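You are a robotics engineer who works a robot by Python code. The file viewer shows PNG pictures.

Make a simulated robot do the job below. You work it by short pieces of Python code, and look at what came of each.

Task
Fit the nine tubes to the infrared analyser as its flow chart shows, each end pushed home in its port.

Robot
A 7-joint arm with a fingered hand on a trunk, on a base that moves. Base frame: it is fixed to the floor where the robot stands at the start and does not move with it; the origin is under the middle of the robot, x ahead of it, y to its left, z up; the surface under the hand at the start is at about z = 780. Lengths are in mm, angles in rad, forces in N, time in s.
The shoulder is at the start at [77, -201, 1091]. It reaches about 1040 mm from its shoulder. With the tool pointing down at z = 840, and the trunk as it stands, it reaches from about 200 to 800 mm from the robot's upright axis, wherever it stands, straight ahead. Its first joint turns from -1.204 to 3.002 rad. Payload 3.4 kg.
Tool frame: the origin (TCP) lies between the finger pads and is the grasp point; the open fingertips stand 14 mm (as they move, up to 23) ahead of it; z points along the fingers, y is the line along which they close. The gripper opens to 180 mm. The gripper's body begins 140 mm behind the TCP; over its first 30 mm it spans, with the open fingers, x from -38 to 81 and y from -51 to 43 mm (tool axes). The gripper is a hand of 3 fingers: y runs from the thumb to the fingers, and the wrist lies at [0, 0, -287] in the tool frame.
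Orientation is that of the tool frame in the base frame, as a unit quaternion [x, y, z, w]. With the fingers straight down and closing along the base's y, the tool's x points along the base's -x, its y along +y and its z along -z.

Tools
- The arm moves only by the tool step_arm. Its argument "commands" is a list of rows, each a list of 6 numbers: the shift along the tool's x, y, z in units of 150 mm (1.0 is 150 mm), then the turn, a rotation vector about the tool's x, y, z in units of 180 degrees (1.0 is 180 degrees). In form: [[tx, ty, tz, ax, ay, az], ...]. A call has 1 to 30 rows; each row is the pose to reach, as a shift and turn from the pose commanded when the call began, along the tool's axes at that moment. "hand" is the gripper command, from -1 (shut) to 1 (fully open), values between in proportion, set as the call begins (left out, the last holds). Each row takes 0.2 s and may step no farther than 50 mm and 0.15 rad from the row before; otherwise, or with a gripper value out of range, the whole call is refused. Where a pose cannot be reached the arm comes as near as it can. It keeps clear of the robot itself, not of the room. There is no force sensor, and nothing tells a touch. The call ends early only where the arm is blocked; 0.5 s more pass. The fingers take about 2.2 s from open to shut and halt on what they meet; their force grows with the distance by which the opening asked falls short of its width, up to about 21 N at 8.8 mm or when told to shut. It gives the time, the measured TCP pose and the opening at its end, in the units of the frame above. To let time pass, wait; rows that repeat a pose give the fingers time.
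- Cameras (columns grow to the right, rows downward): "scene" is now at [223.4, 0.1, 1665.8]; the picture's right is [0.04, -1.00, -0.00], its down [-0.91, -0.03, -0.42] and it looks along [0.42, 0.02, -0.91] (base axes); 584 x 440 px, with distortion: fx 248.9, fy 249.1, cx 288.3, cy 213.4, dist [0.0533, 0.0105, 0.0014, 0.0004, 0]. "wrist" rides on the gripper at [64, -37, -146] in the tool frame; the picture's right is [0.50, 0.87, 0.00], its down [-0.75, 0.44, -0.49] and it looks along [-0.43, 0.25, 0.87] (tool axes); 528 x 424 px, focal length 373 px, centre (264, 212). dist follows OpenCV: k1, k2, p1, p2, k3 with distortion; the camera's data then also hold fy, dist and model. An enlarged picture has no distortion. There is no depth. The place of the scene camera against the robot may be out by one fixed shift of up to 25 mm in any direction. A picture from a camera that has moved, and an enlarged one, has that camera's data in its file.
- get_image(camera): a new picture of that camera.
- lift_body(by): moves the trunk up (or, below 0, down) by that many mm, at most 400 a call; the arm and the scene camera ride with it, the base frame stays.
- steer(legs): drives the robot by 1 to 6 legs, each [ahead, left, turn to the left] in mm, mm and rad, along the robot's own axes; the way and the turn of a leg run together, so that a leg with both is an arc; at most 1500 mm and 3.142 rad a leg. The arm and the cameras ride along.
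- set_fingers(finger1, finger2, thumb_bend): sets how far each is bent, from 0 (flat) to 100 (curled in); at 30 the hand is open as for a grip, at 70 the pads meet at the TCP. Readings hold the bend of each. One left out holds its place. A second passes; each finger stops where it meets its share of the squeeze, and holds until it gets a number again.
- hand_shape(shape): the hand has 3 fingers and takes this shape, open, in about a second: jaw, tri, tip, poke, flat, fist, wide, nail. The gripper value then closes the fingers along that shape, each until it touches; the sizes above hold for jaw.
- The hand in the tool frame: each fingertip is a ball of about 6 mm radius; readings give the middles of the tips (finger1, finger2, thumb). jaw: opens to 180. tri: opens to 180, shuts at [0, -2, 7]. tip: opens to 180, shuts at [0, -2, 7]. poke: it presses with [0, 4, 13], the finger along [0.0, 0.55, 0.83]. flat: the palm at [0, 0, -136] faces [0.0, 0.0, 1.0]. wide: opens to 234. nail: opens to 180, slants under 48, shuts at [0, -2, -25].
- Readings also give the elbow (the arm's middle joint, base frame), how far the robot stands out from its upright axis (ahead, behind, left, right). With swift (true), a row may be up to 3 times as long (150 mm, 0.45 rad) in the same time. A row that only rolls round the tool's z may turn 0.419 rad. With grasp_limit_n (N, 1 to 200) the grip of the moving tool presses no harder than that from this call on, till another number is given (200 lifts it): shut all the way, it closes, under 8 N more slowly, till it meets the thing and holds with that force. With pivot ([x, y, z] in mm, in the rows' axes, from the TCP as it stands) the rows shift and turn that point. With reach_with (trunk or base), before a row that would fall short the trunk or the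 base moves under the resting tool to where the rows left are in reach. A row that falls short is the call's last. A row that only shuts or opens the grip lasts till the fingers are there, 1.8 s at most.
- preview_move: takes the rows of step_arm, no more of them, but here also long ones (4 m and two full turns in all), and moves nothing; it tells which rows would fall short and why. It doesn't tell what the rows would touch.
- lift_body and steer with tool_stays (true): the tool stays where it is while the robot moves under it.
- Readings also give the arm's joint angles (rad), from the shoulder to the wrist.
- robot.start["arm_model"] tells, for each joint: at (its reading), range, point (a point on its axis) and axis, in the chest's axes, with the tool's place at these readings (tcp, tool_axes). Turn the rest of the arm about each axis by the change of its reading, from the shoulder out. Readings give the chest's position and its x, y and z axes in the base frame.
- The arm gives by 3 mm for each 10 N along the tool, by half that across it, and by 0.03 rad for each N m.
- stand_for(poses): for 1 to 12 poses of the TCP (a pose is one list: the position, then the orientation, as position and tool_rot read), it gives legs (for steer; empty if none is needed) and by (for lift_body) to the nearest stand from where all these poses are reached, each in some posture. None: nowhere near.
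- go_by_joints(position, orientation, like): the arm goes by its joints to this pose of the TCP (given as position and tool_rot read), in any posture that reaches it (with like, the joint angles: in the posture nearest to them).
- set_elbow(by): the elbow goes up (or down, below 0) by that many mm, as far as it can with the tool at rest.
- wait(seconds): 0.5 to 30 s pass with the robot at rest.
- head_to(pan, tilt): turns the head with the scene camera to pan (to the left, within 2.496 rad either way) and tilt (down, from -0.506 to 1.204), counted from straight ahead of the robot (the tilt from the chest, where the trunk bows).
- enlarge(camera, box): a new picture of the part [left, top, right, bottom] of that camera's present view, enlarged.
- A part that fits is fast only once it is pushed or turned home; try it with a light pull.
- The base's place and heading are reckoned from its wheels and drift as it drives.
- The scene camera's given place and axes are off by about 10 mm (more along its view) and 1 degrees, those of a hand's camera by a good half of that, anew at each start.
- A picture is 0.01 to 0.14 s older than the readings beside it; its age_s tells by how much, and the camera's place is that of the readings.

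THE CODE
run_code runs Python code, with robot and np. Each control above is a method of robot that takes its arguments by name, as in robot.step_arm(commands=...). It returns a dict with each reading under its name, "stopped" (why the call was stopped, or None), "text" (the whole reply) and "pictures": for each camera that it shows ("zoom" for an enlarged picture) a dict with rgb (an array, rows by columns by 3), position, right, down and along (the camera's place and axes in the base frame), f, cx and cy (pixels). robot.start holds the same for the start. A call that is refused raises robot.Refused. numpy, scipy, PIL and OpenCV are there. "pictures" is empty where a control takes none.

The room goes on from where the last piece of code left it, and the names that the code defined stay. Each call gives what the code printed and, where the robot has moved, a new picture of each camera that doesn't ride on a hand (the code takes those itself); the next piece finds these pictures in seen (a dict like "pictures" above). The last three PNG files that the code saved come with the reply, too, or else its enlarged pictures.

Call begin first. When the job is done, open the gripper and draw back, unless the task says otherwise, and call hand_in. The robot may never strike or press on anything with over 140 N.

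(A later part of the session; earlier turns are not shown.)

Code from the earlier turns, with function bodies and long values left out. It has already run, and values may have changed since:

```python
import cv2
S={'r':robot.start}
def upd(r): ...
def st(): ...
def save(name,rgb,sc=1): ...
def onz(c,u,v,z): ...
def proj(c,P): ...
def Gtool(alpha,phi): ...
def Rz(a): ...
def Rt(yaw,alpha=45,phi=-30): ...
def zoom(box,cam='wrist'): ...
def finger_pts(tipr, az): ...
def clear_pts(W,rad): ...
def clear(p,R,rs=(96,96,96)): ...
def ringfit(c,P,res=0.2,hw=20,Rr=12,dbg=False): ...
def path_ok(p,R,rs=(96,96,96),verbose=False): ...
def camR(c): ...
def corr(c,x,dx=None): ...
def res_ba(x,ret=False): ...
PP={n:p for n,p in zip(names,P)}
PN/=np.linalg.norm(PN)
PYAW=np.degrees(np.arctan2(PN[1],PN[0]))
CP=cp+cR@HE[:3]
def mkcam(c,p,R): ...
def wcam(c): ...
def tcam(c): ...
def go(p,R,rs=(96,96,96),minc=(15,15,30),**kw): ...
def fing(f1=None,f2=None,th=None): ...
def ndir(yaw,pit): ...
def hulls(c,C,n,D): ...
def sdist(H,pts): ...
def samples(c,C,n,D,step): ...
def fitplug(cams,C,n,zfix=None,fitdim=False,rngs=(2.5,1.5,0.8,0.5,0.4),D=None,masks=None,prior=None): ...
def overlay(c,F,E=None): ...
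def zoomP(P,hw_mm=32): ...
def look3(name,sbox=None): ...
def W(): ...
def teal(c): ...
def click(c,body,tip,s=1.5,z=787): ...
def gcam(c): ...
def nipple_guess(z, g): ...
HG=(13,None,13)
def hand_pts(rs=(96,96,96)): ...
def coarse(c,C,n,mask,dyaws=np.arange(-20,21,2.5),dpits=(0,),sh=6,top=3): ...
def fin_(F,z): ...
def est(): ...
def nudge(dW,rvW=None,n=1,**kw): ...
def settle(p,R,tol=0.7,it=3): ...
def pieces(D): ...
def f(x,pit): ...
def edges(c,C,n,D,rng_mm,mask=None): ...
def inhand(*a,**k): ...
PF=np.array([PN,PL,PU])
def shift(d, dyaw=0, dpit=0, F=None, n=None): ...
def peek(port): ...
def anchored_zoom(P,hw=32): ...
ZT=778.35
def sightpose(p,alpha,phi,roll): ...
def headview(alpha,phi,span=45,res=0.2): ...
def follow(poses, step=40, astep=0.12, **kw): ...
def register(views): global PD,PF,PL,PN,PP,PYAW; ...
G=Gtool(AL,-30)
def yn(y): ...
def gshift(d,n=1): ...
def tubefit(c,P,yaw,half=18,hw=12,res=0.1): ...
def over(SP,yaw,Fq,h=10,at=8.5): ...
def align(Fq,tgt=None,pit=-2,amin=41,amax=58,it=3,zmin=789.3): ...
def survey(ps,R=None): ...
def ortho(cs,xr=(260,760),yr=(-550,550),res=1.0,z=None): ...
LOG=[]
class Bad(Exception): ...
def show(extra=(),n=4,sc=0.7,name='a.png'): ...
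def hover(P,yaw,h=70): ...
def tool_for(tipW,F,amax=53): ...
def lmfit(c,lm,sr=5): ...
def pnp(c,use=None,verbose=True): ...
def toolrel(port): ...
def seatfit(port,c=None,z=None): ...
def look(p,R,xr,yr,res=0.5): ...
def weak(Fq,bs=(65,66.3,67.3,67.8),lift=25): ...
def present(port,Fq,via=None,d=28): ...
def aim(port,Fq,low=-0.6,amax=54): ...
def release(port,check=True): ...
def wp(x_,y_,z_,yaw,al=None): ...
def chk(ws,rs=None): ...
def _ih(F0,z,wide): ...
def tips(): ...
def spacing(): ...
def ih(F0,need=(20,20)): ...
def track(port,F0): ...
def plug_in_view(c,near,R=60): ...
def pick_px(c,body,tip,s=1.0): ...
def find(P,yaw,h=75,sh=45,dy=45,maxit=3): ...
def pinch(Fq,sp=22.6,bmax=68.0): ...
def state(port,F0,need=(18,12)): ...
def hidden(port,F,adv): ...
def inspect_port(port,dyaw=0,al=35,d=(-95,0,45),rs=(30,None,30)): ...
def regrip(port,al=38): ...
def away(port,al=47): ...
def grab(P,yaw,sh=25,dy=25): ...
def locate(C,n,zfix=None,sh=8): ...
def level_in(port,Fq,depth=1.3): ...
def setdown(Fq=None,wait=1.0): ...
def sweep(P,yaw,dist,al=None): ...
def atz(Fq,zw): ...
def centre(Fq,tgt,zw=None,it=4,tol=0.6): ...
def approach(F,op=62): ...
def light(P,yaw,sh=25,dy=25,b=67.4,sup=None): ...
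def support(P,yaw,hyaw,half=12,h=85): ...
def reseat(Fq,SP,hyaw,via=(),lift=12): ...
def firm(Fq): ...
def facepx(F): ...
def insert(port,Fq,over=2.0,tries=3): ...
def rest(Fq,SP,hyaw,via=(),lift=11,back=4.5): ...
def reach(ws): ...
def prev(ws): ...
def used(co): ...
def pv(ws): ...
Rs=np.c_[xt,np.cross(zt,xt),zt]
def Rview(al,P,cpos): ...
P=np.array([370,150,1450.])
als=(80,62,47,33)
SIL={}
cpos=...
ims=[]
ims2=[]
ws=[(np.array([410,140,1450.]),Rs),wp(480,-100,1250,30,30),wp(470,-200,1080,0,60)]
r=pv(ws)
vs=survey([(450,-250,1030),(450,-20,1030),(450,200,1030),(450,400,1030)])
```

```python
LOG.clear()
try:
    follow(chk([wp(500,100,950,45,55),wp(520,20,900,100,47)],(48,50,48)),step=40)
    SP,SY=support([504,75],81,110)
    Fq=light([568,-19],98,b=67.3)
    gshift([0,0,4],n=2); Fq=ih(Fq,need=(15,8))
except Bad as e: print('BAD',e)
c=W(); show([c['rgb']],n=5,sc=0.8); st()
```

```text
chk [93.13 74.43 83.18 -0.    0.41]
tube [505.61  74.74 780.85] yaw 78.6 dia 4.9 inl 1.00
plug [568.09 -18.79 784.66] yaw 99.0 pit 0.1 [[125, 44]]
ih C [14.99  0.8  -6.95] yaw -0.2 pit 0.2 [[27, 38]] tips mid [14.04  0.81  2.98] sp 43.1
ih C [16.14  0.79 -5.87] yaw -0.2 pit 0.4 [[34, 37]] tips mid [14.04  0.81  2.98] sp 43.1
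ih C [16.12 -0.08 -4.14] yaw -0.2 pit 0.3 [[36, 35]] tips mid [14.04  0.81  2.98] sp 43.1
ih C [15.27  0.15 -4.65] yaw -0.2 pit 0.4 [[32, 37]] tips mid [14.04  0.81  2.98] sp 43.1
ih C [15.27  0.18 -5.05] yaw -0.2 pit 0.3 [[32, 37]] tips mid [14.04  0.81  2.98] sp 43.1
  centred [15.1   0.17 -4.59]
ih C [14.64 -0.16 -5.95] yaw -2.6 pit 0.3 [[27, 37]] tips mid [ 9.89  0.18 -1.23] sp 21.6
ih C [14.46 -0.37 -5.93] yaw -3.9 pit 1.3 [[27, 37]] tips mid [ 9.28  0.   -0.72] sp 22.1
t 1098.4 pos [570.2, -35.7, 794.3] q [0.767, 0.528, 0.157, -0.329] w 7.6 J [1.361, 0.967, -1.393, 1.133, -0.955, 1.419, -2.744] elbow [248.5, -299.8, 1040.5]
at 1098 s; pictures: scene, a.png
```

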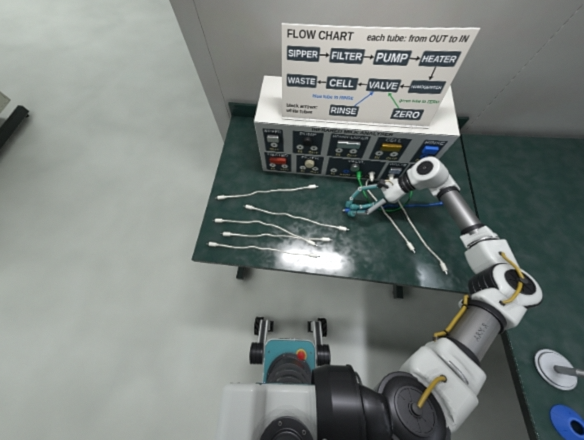

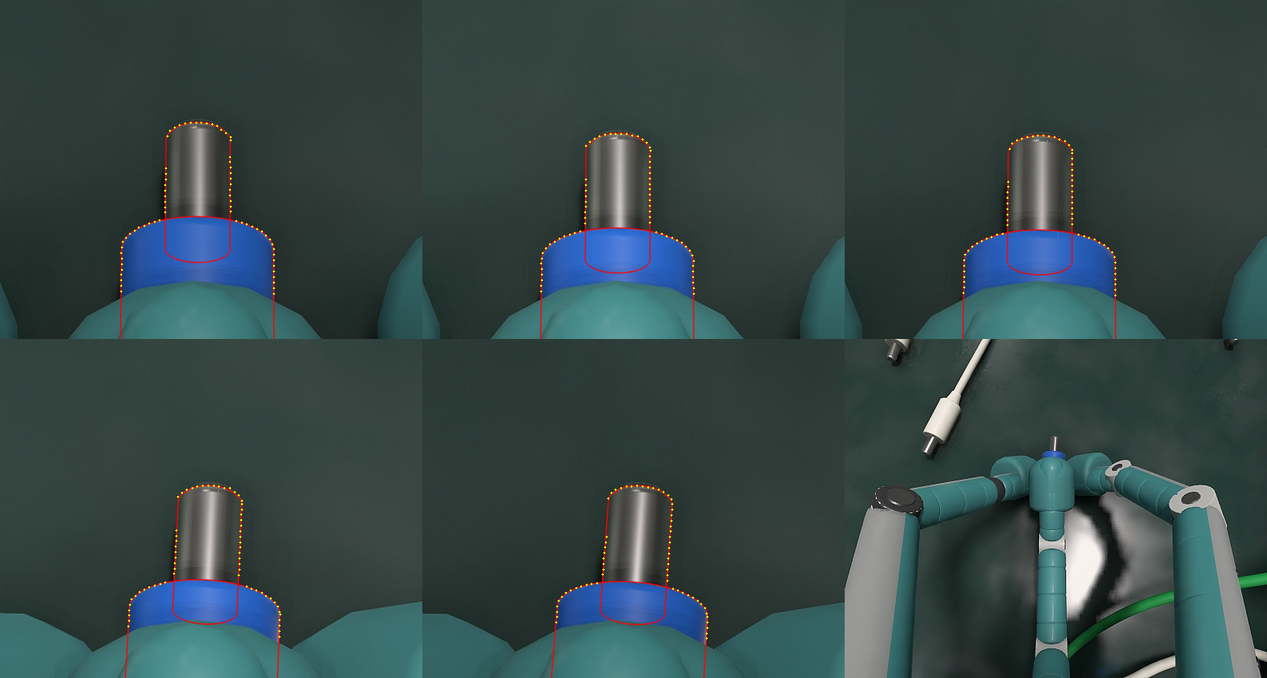

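```python
def hop(Fq,SP,hyaw,s=8.0,via=(),over=7,zl=801.5):
    RG=Rz(hyaw); R=RG@G.T; pt=np.array([s,Fq['C'][1]-Fq['n'][1]*(Fq['C'][0]-s),0]); p=np.array([SP[0],SP[1],0])-RG@pt
    ws=list(via)+[(p+over*yn(hyaw)+[0,0,zl],R),(p+[0,0,zl-2],R)]
    r=pv(chk(ws))
    if 'every row' not in r['text']: raise Bad('reach')
    follow(ws,step=9,astep=0.05); settle(p+[0,0,799],R,tol=0.8,it=2); Fq=ih(Fq,need=(15,8)); Fq['tp']=p; return Fq
def loosen(Fq,b=66.2):
    p=Fq['tp']; nudge(p+[0,0,795.3]-est()[0])
    fing(b,None,b); Fq=ih(dict(C=Fq['C']+[0,0,1],n=Fq['n']),need=(15,8))
    for i in range(3):
        pe=est()[0]; C=atz(Fq,ZT+11.5); d=np.array([np.clip(C[0]-15.8,-2,2),np.clip((C[1]-Fq['n'][1]*6-0.2)*0.6,-1.5,1.5),790.4-pe[2]])
        if np.abs(d/[2,2,1]).max()<0.6: break
        gshift(d); Fq=ih(dict(C=Fq['C']-d,n=Fq['n']),need=(15,8))
    print('  tcp z',est()[0][2],'plug at rest height',atz(Fq,ZT+11.5)); return Fq
try:
    Fq=hop(Fq,SP,123,via=[wp(556,5,794.5,110),wp(538,30,797,118),wp(526,46,801.5,122)])
except Bad as e: print('BAD',e)
c=W(); show([c['rgb']],n=1,sc=1); st()
```

```text
chk [ 7.67  7.3  -2.37 -0.    0.14]
BAD path
t 1098.4 pos [570.2, -35.7, 794.3] q [0.767, 0.528, 0.157, -0.329] w 7.6 J [1.361, 0.967, -1.393, 1.133, -0.955, 1.419, -2.744] elbow [248.5, -299.8, 1040.5]
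at 1098 s; pictures: a.png
```

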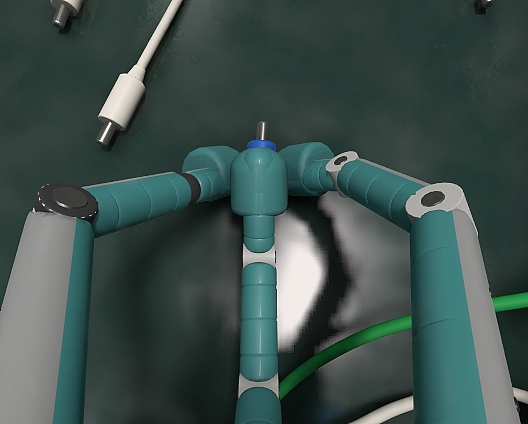

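```python
try:
    Fq=hop(Fq,SP,119.5,via=[wp(554,5,794.5,101),wp(536,30,797,107),wp(523,46,801.5,113)])
except Bad as e: print('BAD',e)
c=W(); show([c['rgb']],n=1,sc=1); st()
```

```text
chk [34.02  7.3  24.05 -0.    0.24]
every row is in reach
fingertips at the last pose, as now bent (base frame): [[516.0, 82.0, 800.0], [508.0, 74.0, 828.0], [496.0, 72.0, 799.0]]
ih C [14.54 -0.42 -5.85] yaw -4.7 pit 2.7 [[28, 38]] tips mid [ 9.28  0.   -0.72] sp 22.1
t 1103.5 pos [510.1, 68.2, 799.2] q [0.662, 0.655, 0.095, -0.352] w 7.4 J [1.375, 0.833, -1.401, 1.265, -1.026, 1.513, -2.782] elbow [285.2, -261.9, 1030.9]
at 1104 s; pictures: scene, a.png
```

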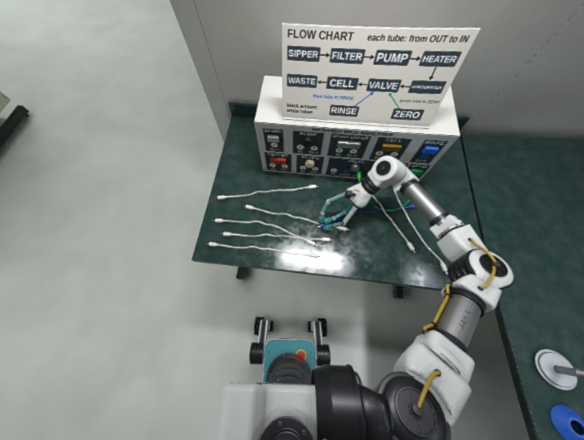

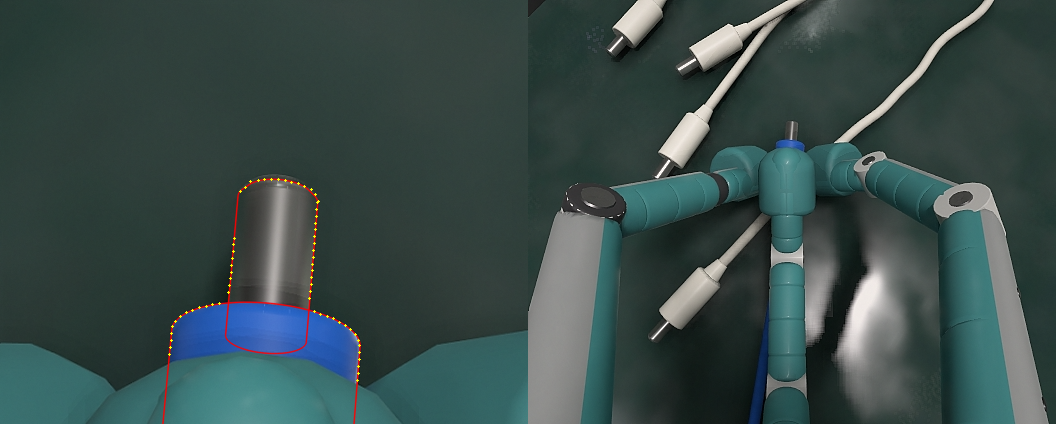

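```python
pe,Re=est(); RG=Re@G
a_,b_=[RG.T@(onz(c,u_,v_,ZT+2.5)-pe) for u_,v_ in[(313,140),(237,219)]]; print(a_,b_,a_+(b_-a_)*a_[1]/(a_[1]-b_[1]))
try:
    Fq=loosen(Fq)
except Bad as e: print('BAD',e)
c=W(); show([c['rgb']],n=5,sc=0.8); print(tips())
```

```text
[ 35.86 -28.09 -17.64] [ -6.6   11.29 -17.87] [  5.58   0.   -17.8 ]
ih C [15.65 -1.83 -3.97] yaw -7.5 pit 1.7 [[36, 36]] tips mid [11.32 -0.17  0.16] sp 28.3
ih C [14.74 -1.14  1.43] yaw -9.5 pit 2.2 [[40, 35]] tips mid [11.32 -0.17  0.16] sp 28.3
  tcp z 789.8257154236372 plug at rest height [15.26 -1.12  0.08]
[[ 10.94 -14.29   0.22]
 [ 11.7   13.95   0.11]]
at 1107 s; pictures: scene, a.png
```

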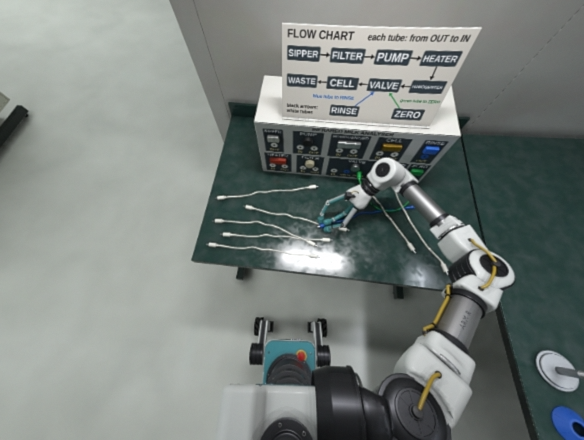

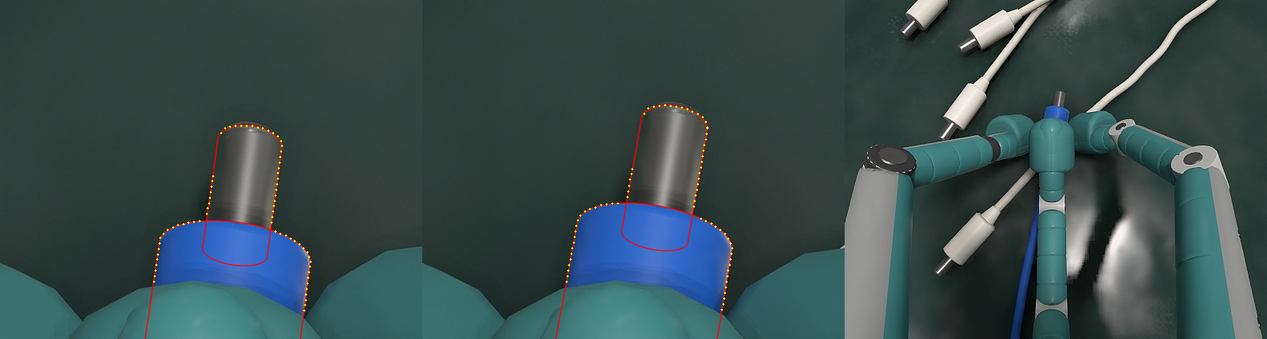

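```python
def firm(Fq,up=0.0,lift=25):
    if up: gshift([0,0,up])
    for b in (66.9,67.5,68): fing(b,None,b)
    Fq=ih(dict(C=Fq['C']-[0.8,0,up+0.5],n=Fq['n']),need=(15,8)); gshift([0,0,lift],n=4); Fq=ih(Fq,need=(15,8))
    t=tips(); m=t.mean(0); pin=Fq['C']+Fq['n']*((m-Fq['C'])@Fq['n']); print('  depth',(pin-m).round(1),'behind centre %.1f'%((Fq['C']-m)@Fq['n']),t.round(1).tolist()); return Fq
try:
    Fq=firm(Fq,up=0.8)
except Bad as e: print('BAD',e)
c=W(); show([c['rgb']],n=2,sc=0.9)
```

```text
ih C [12.95 -2.08 -0.79] yaw -7.0 pit 2.4 [[30, 38]] tips mid [ 9.4  -0.98 -2.45] sp 22.4
ih C [12.79 -2.06 -0.63] yaw -7.3 pit 3.4 [[30, 29]] tips mid [ 8.59 -0.57 -2.93] sp 21.6
  depth [-0.2 -0.9  2. ] behind centre 4.5 [[8.2, -11.3, -3.2], [9.0, 10.2, -2.7]]
at 1114 s; pictures: scene, a.png
```

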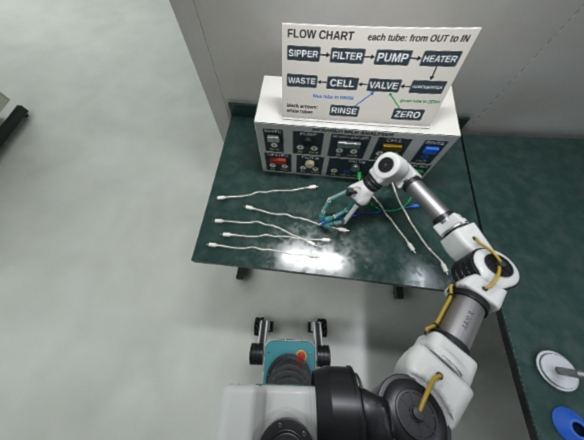

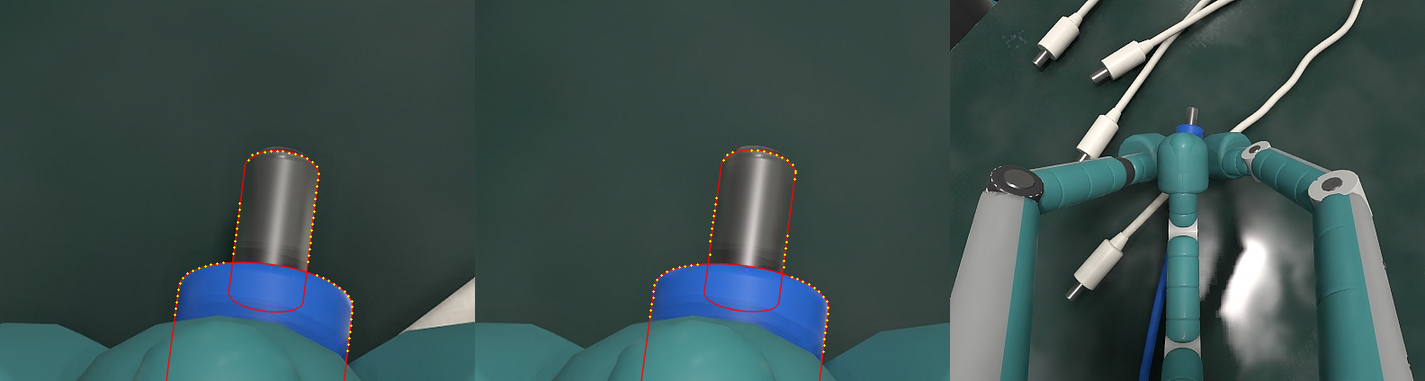

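```python
try:
    ws=chk([wp(520,130,850,105),wp(540,210,880,95),wp(550,300,900,90)]); r=pv(ws); assert 'every row' in r['text']
    follow(ws,step=8,astep=0.05); Fq=ih(Fq,need=(15,8))
except Bad as e: print('BAD',e)
z=zoom([280,140,480,290],'scene'); c=W(); show([c['rgb'],z['rgb']],n=1,sc=0.9); st()
```

```text
chk [46.31 40.27 36.26 -0.    0.38]
every row is in reach
fingertips at the last pose, as now bent (base frame): [[560.0, 309.0, 897.0], [549.0, 307.0, 928.0], [539.0, 310.0, 898.0]]
ih C [12.71 -2.04 -0.57] yaw -6.4 pit 7.0 [[32, 37]] tips mid [ 8.59 -0.57 -2.93] sp 21.6
t 1121.1 pos [549.5, 301.3, 900.0] q [0.807, 0.465, 0.183, -0.315] w 6.0 J [1.583, 0.595, -1.459, 1.518, -1.194, 1.023, -1.834] elbow [349.8, -189.7, 1075.2]
at 1122 s; pictures: scene, a.png
```

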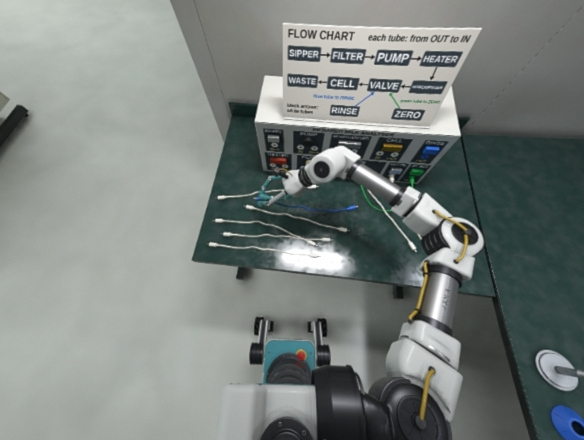

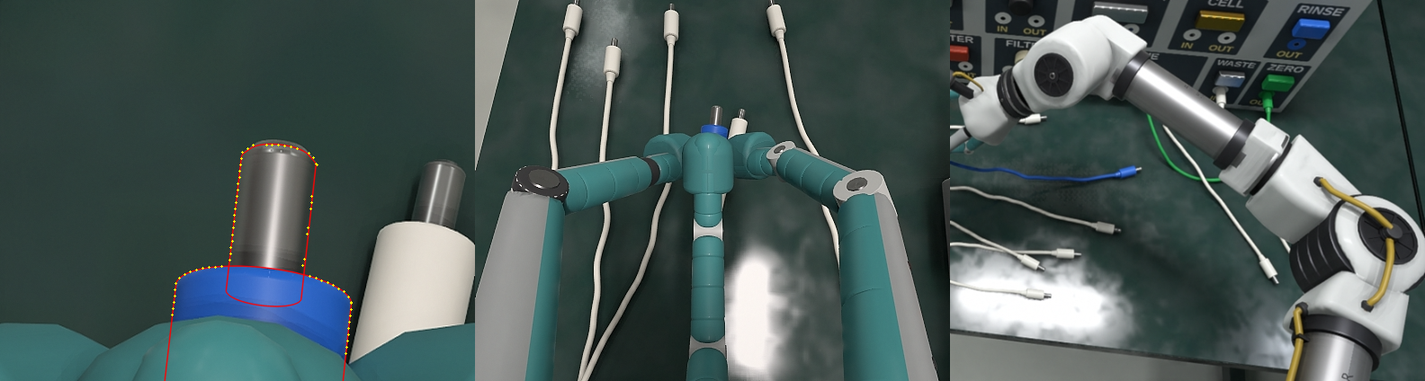

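```python
ws1=[wp(545,220,1010,65,38),wp(530,70,1130,30,35),wp(500,-50,1195,10,38),wp(440,-115,1203,5,45),wp(395,-140,1200,5,52)]
L0=np.array([390,-140.]); u=np.array([280,125.]); u/=np.linalg.norm(u)
ws2=[wp(*(L0+u*d_),z_,3,al) for d_,z_,al in[(25,1183,50),(70,1160,46),(130,1120,44),(200,1050,44),(250,965,47)]]
r=pv(ws1+ws2)
try:
    assert 'every row' in r['text']
    follow(ws1,step=14,astep=0.06); upd(robot.wait(seconds=1)); follow(ws2,step=14,astep=0.06); Fq=ih(Fq,need=(15,8))
except (Bad,AssertionError) as e: print('BAD',e)
z=zoom([280,140,480,290],'scene'); c=W(); show([c['rgb'],z['rgb']],n=1,sc=0.9); st()
```

```text
every row is in reach
fingertips at the last pose, as now bent (base frame): [[627.0, -50.0, 960.0], [623.0, -39.0, 991.0], [627.0, -29.0, 962.0]]
ih C [11.95 -1.93  0.43] yaw -6.4 pit 15.8 [[29, 46]] tips mid [ 8.59 -0.57 -2.93] sp 21.6
t 1140.5 pos [618.9, -37.5, 965.4] q [0.903, -0.222, 0.353, -0.105] w 5.7 J [1.93, 1.124, -1.552, 1.991, -1.986, 1.218, -0.141] elbow [210.0, -332.3, 1158.0]
at 1141 s; pictures: scene, a.png
```

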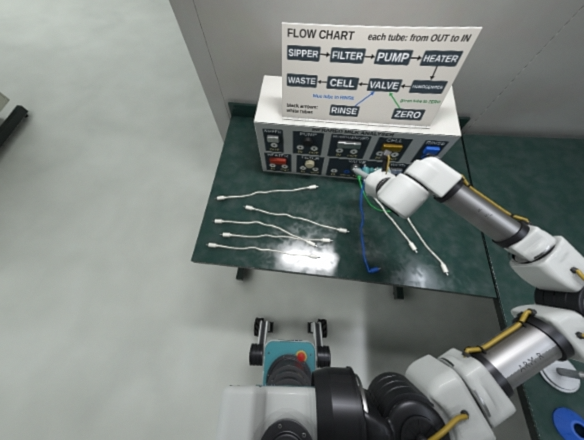

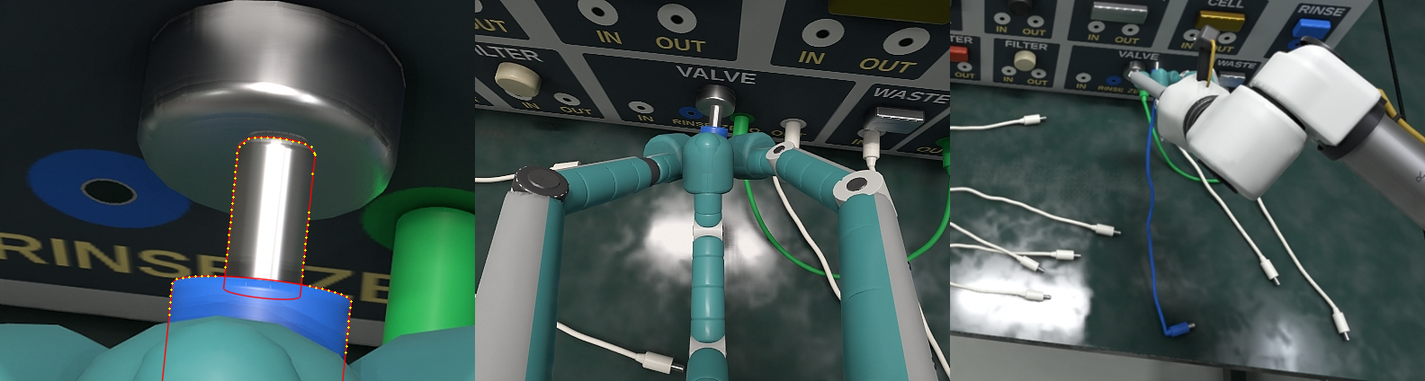

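```python
def present(port,Fq,via=None,d=28,amax=53):
    p,R=tool_for(PP[port]-d*PN,Fq,amax); ok=path_ok(p-35*PN,R,HG); print(np.array(ok))
    follow((via or [])+[(p-25*PN+[0,0,5],R),(p,R)],step=15,astep=0.08); upd(robot.wait(seconds=0.5)); return state(port,Fq)
try:
    Fq=present('vr',Fq,amax=57.5); Fq=aim('vr',Fq,amax=57.5)
except Bad as e: print('BAD',e)
z=zoom([305,130,405,205],'scene'); c=W(); show([c['rgb'],z['rgb']],n=1,sc=0.9); print(clear(*est(),HG))
```

```text
[ 66.45  38.82 168.89   0.     0.56]
ih C [12.   -1.93  0.32] yaw -6.0 pit 15.5 [[29, 41]] tips mid [ 8.59 -0.57 -2.93] sp 21.6
   tip rel [-29.02  -0.89   1.79] ang [0.78 5.12] marks 5 [ 0.21 -0.26  0.11]
ih C [11.8  -1.91  0.79] yaw -5.9 pit 15.4 [[29, 53]] tips mid [ 8.59 -0.57 -2.93] sp 21.6
   tip rel [-11.6    1.3   -1.44] ang [-0.25  4.7 ] marks 3 [ 1.19 -0.28  0.35]
ih C [11.8  -1.91  0.79] yaw -5.9 pit 15.5 [[29, 51]] tips mid [ 8.59 -0.57 -2.93] sp 21.6
   tip rel [-4.33 -0.66 -1.42] ang [-0.17  4.84] marks 3 [ 0.59  0.01 -0.74]
ih C [11.77 -1.91  0.83] yaw -5.9 pit 15.4 [[30, 53]] tips mid [ 8.59 -0.57 -2.93] sp 21.6
   tip rel [-2.71  0.21  0.14] ang [-0.15  4.76] marks 4 [ 0.55 -0.11  0.62]
ih C [11.77 -1.92  0.83] yaw -6.0 pit 15.5 [[29, 53]] tips mid [ 8.59 -0.57 -2.93] sp 21.6
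   tip rel [-3.62 -0.04 -0.06] ang [-0.33  4.81] marks 4 [ 0.85 -0.19  0.76]
(np.float64(7.503433200152131), np.float64(37.87430124111927))
at 1149 s; pictures: scene, a.png
```

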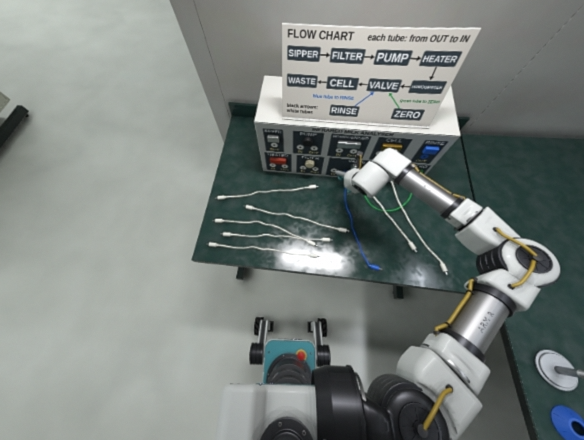

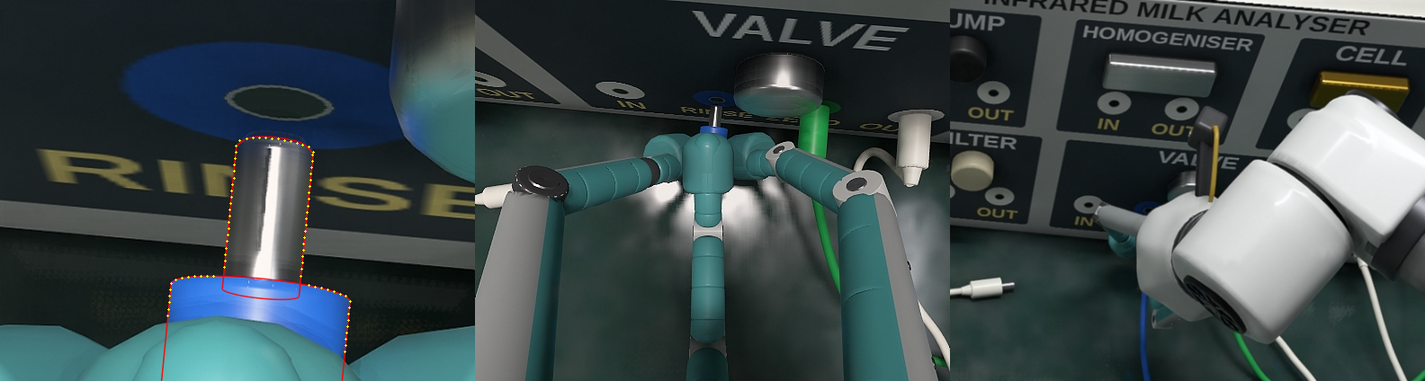

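```python
try:
    Fq=insert('vr',Fq,over=1.8)
except Bad as e: print('BAD',e)
c=W(); show([c['rgb']],n=5,sc=0.8)
```

```text
face [-13.1    0.16  -1.86] ang [-0.13  4.87] tool [-37.98   0.91  -1.54] C [11.8  -1.91  0.78] [[29, 53]] 4
face [-11.99   0.34  -1.63] ang [-0.18  5.13] tool [-36.89   1.1   -1.24] C [11.85 -1.92  0.67] [[29, 51]] 4
face [-11.09   0.37  -1.44] ang [-0.41  5.48] tool [-35.86   1.2   -1.41] C [11.68 -1.91  0.94] [[29, 51]] 4
face [-10.06   0.34  -1.22] ang [-0.64  5.43] tool [-34.81   1.25  -1.08] C [11.68 -1.94  0.83] [[29, 36]] 4
face [-8.75 -0.18 -1.6 ] ang [0.02 6.99] tool [-33.62   0.48  -1.47] C [11.9  -1.86  0.53] [[29, 33]] 4
face [-6.79  0.1  -1.43] ang [-0.24  6.32] tool [-31.68   0.83  -1.09] C [11.92 -1.89  0.46] [[29, 25]] 4
face [-5.2   0.2  -0.99] ang [-0.75  5.7 ] tool [-29.89   1.11  -0.77] C [11.65 -1.91  0.67] [[28, 17]] 4
face [-4.46 -0.16 -1.06] ang [0.34 5.74] tool [-28.99   0.36  -1.15] C [11.45 -1.76  0.94] [[28, 14]] 4
face [-3.81 -0.09 -1.06] ang [-0.15  5.47] tool [-27.66   0.48  -1.36] C [10.74 -1.63  1.09] [[26, 11]] 4
CONTACT at face -3.8, slip 0.9, tip on wall at [-0.   -1.21 25.33] fit [ 7.64 -0.12  0.04]
BAD resistance inside
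at 1155 s; pictures: scene, a.png
```

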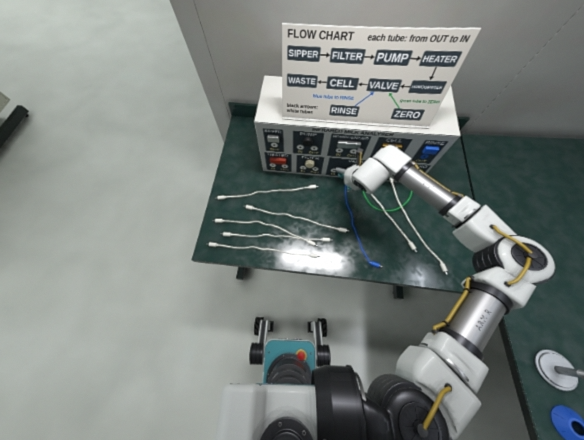

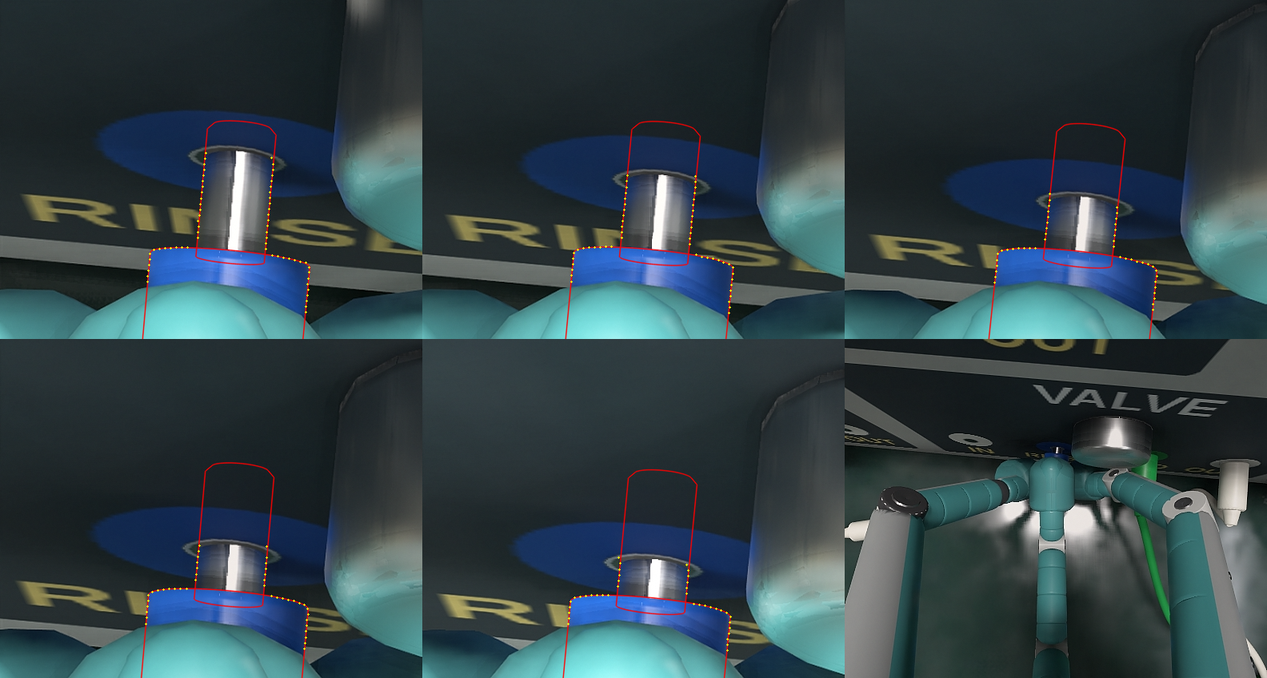

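```python
try:
    F=dict(C=np.array([10.74,-1.63,1.09]),n=ndir(np.radians(-5.9),np.radians(15.5)))
    for d in([0,0,1.3],[0.5,0,1.2],[1.2,0,0.2],[1.2,0,0]):
        shift(d); F=track('vr',F)
except Bad as e: print('BAD',e)
print(tips()); c=W(); show([c['rgb']],n=5,sc=0.8)
```

```text
face [-2.94 -0.14 -0.64] ang [-0.67  3.84] tool [-26.84   0.65  -0.35] C [10.78 -1.72  0.86] [[26, 9]] 1
face [-3.08 -0.1  -0.36] ang [-0.84  3.12] tool [-26.89   0.72  -0.14] C [10.65 -1.71  1.07] [[26, 7]] 2
face [-3.06  1.05 -0.22] ang [-4.41 -0.21] tool [-27.6    1.1   -0.34] C [11.34 -0.1   2.27] [[29, 3]] 4
face [-2.21  0.18 -0.17] ang [-0.96  0.09] tool [-27.     0.73  -0.24] C [11.46 -1.37  2.2 ] [[30, 3]] 1
[[  7.84 -10.3   -3.08]
 [  9.58   9.86  -1.59]]
at 1158 s; pictures: scene, a.png
```

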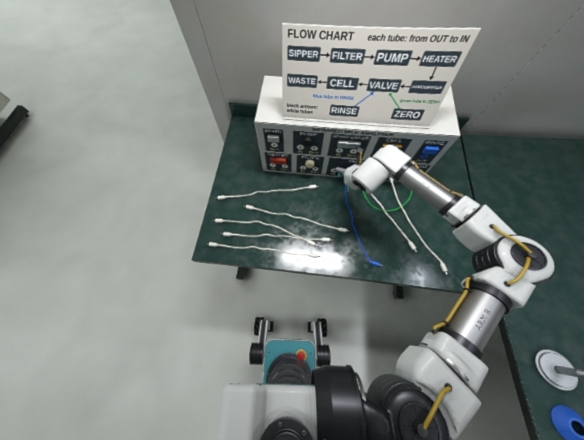

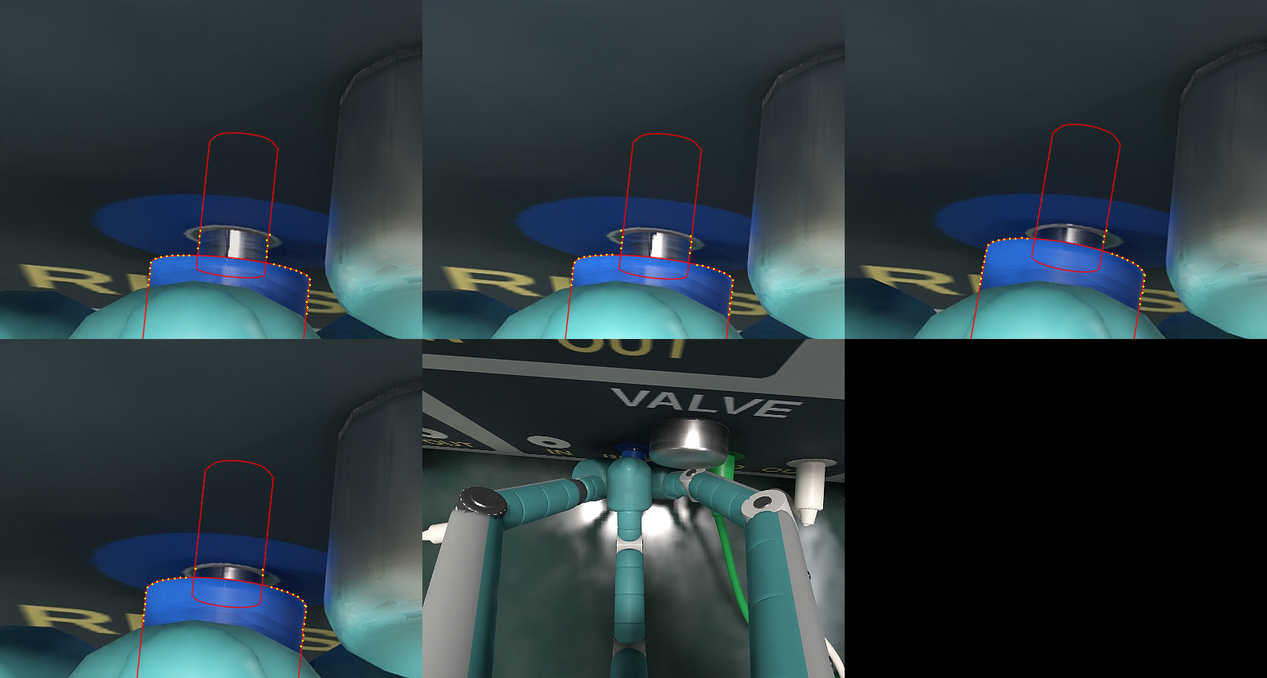

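```python
z=zoom([310,125,400,193],'scene'); save('a.png',z['rgb'],1.6); print(S['r']['text'][:900]); pe,Re=est(); print(PF@(pe+Re@CP-PP['hout']), np.degrees(np.arcsin(-Re[2,2])))
```

```text
t: 1158.0
position: [695.5, -11.0, 827.9]
tool_rot: [0.928, -0.247, 0.267, -0.084]
grip_width: 5.0
shape: fingers
bend: [68.0, 81.0, 69.0]
fingertips: [[8.3, 7.1, 7.6], [20.1, -10.6, -15.3], [0.2, -11.5, 7.7]]
joint angles: [1.721, 0.86, -1.621, 1.583, -1.972, 1.094, -0.215]
elbow: [296.9, -270.4, 1118.4]
joints allow a turn about the tool's z of: [3.316, -2.793]
trunk travel left (down, up): [-229.0, 313.0]
robot x, y, heading: [-48.3, 202.2, 0.01]
stands out: [763.0, 284.0, 267.0, 550.0]
chest position: [-1.4, 194.8, 1123.0]
chest axes: [[0.988, 0.0067, -0.154], [-0.0061, 1.0, 0.0044], [0.154, -0.0034, 0.9881]]
head pan, tilt: [0.037, 1.134]
[-44.37  -7.83  44.18] 57.47152340415388
at 1158 s; pictures: a.png
```

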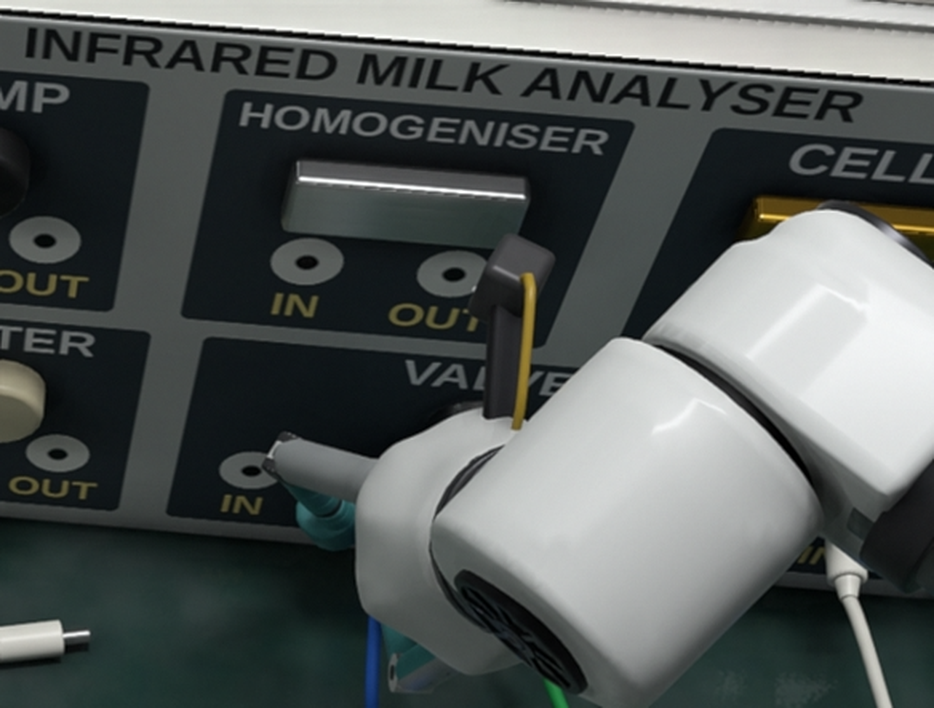

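```python
z=zoom([240,80,400,208]); save('a.png',z['rgb'],1.8); c,ob,dx=pnp(W()); t=toolrel('vr')
```

```text
pnp rings 0 marks 1 [1.27 0.28 0.31] [ 0.   -0.02  0.  ] res 0.0 0.02
   tool [-27.     0.73  -0.24] tips [  7.84 -10.3   -3.08   9.58   9.86  -1.59] 1
at 1158 s; pictures: a.png
```

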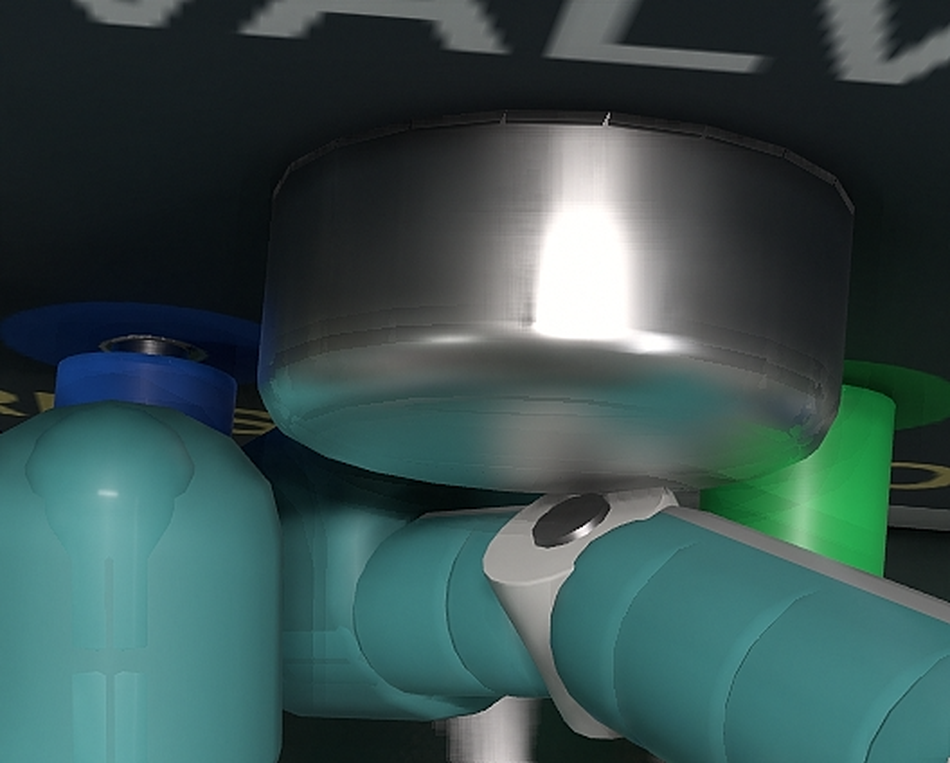

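```python
try:
    Fp=dict(p=F['p'],tipW=F['p']+F['R']@G@np.array([8.7,-0.5,0.5]))
    shift([-0.8,0,0],0,7,Fp,n=5)
    F=track('vr',dict(C=np.array([11.3,-1.5,1.0]),n=ndir(np.radians(-6),np.radians(5))))
    for i in range(3):
        if F['face'][0]>-0.8: break
        shift([1.2,0,np.clip(0.15*F['ang'][1],-0.6,0.6)]); F=track('vr',F)
except Bad as e: print('BAD',e)
print(tips()); z=zoom([240,80,400,208]); show([z['rgb']],n=5,sc=0.8)
```

```text
face [-0.19 -0.01  0.26] ang [ 0.49 -0.99] tool [-26.6    0.13  -0.6 ] C [13.17 -1.57  1.97] [[34, 0]] 4
[[  9.66 -11.64  -1.93]
 [  9.22   8.75  -2.48]]
at 1160 s; pictures: scene, a.png
```

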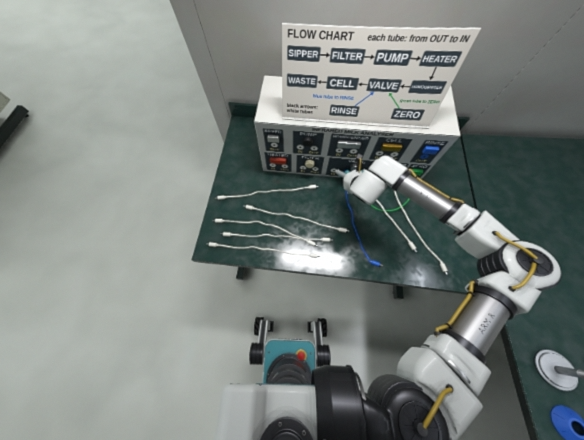

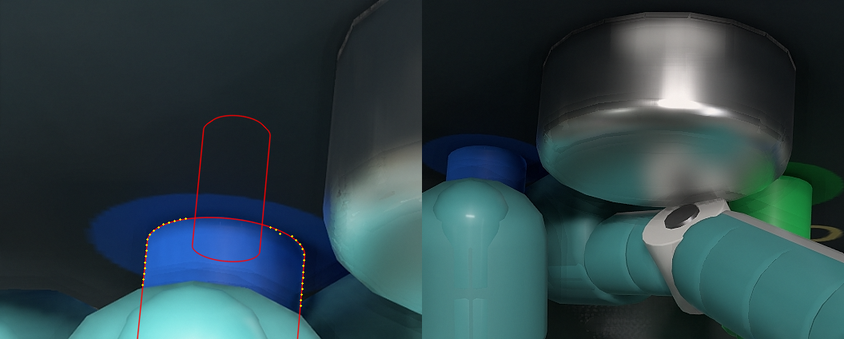

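```python
def release(port,check=True,b=65.6):
    fing(b,None,b); shift([-6,0,5]); shift([-8,0,9]); fing(63,None,63); shift([-35,0,22],n=3); upd(robot.wait(seconds=0.5))
    if check: return seatfit(port)
try:
    shift([0.9,0,0]); F=track('vr',F); F=release('vr')
except Bad as e: print('BAD',e)
c=W(); show([c['rgb']],n=2,sc=0.9)
```

```text
face [-0.29 -0.05  0.4 ] ang [ 0.58 -1.53] tool [-26.52   0.25  -0.38] C [12.98 -1.72  2.01] [[34, 0]] 4
vr seat: face [-1.05  0.08  0.11] ang [-0.99  0.82] [[140, 0]] marks 5
at 1166 s; pictures: scene, a.png
```

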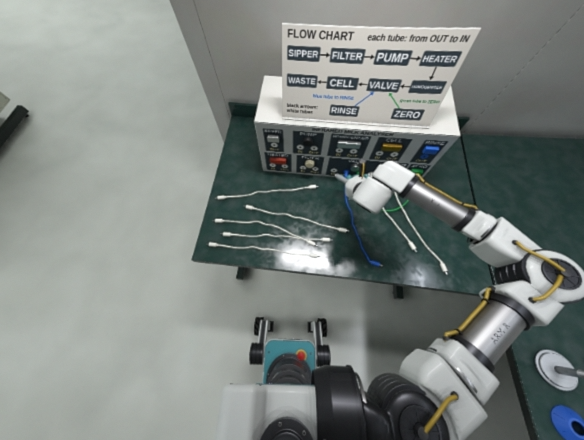

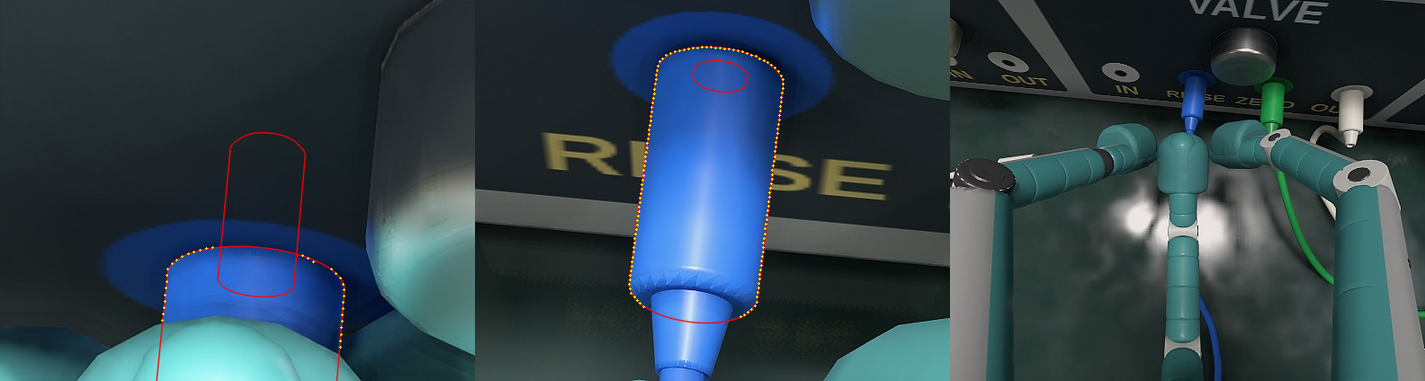

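```python
try:
    go(PP['vz']+PF.T@np.array([-95,15,55]),Rt(PYAW,47),(30,None,30)); fing(56,None,56); upd(robot.wait(seconds=1))
    for k_ in('vr','vz','vout'): seatfit(k_)
except Bad as e: print('BAD',e)
show([],n=3,sc=1)
```

```text
vr seat: face [-1.09  0.1   0.05] ang [-0.59  0.65] [[140, 0]] marks 4
vz seat: face [-0.42  0.1   0.02] ang [-0.06  0.15] [[139, 0]] marks 4
vout seat: face [-0.42  0.08 -0.02] ang [0.03 0.05] [[138, 0]] marks 4
at 1169 s; pictures: scene, a.png
```

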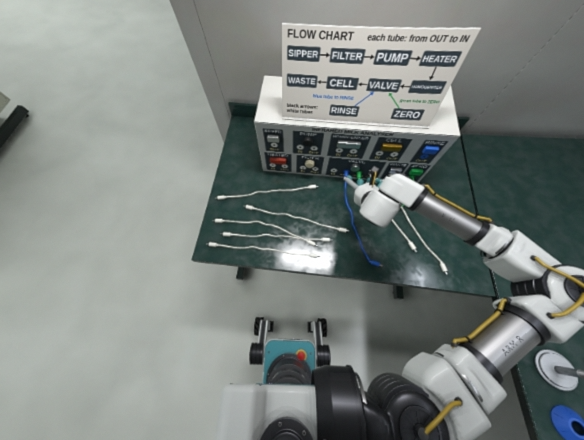

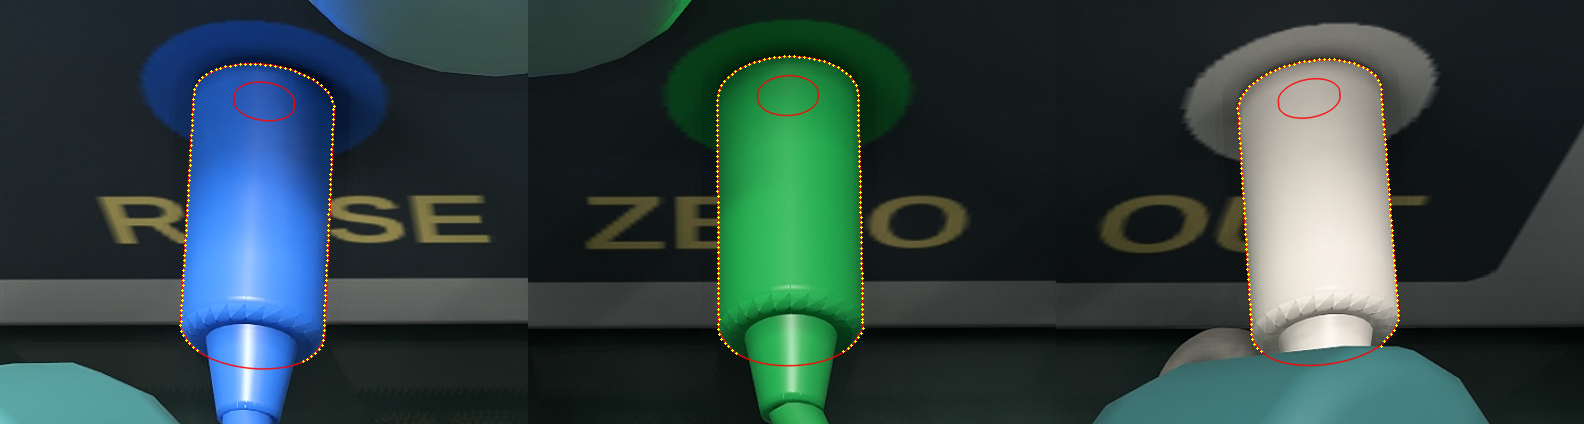

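```python
try:
    F=regrip('vr',al=42)
except Bad as e: print('BAD',e)
c=W(); show([c['rgb']],n=2,sc=0.9)
```

```text
face [-0.58  0.24 -0.24] ang [-0.92  2.3 ] tool [-30.33   0.08   2.2 ] C [16.41  0.35 -4.38] [[37, 0]] 1
pnp: nothing
face [-0.53  0.25 -0.89] ang [-1.03  2.96] tool [-30.46  -0.02   0.6 ] C [16.65  0.5  -3.58] [[40, 0]] 0
pnp: nothing
face [-1.07 -0.38 -0.46] ang [-0.85  3.29] tool [-29.66   0.35   0.32] C [15.38 -0.55 -2.85] [[36, 0]] 0
pnp: nothing
face [-0.36  0.13 -0.79] ang [-0.79  3.37] tool [-28.83   0.08  -0.89] C [15.33  0.21 -1.97] [[37, 0]] 0
at 1176 s; pictures: scene, a.png
```

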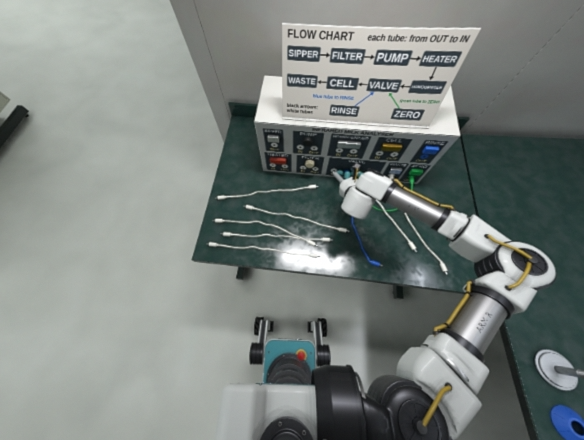

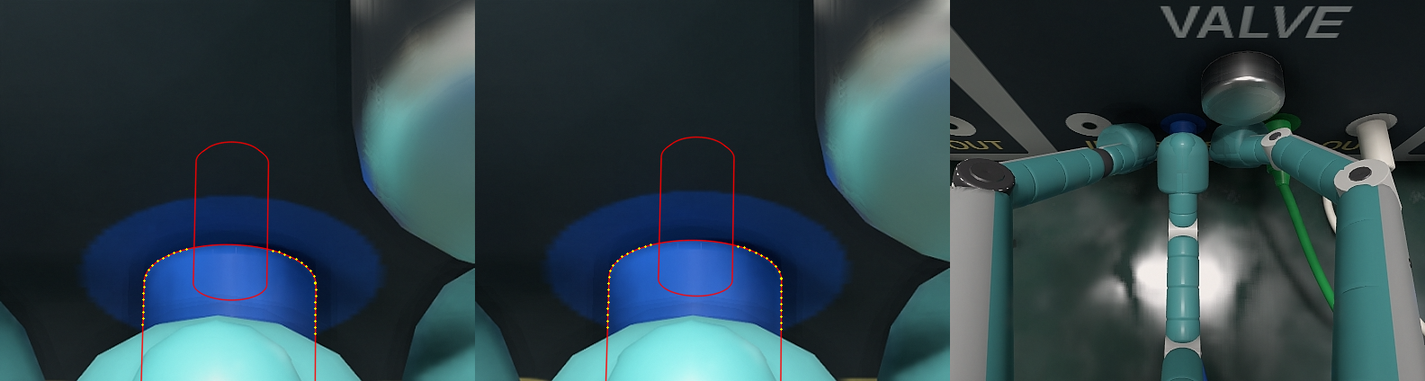

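```python
try:
    for b in(65.3,66.5,67.3,68): fing(b,None,b)
    F=track('vr',dict(C=F['C']-[0.8,0,0],n=F['n'])); print(tips())
    shift([-6,0,0],n=4); F=track('vr',F)
    shift([-11,0,0],n=5); Fq=state('vr',F)
except Bad as e: print('BAD',e)
c=W(); show([c['rgb']],n=2,sc=0.9)
```

```text
face [-0.33  0.05 -0.9 ] ang [0.33 3.65] tool [-28.69   0.35  -0.72] C [15.2  -0.4  -2.32] [[35, 0]] 2
[[  9.86 -11.42  -2.97]
 [ 10.01  10.26  -1.88]]
face [-6.93 -0.06 -1.39] ang [-0.16  4.84] tool [-34.95   0.39  -1.06] C [14.85 -0.44 -2.67] [[34, 15]] 2
ih C [14.89 -0.5  -2.85] yaw -0.7 pit 0.9 [[34, 42]] tips mid [ 9.62 -0.49 -2.18] sp 21.9
   tip rel [-6.81 -0.75 -0.09] ang [-0.59  5.77] marks 3 [-0.19  0.43  0.49]
at 1182 s; pictures: scene, a.png
```

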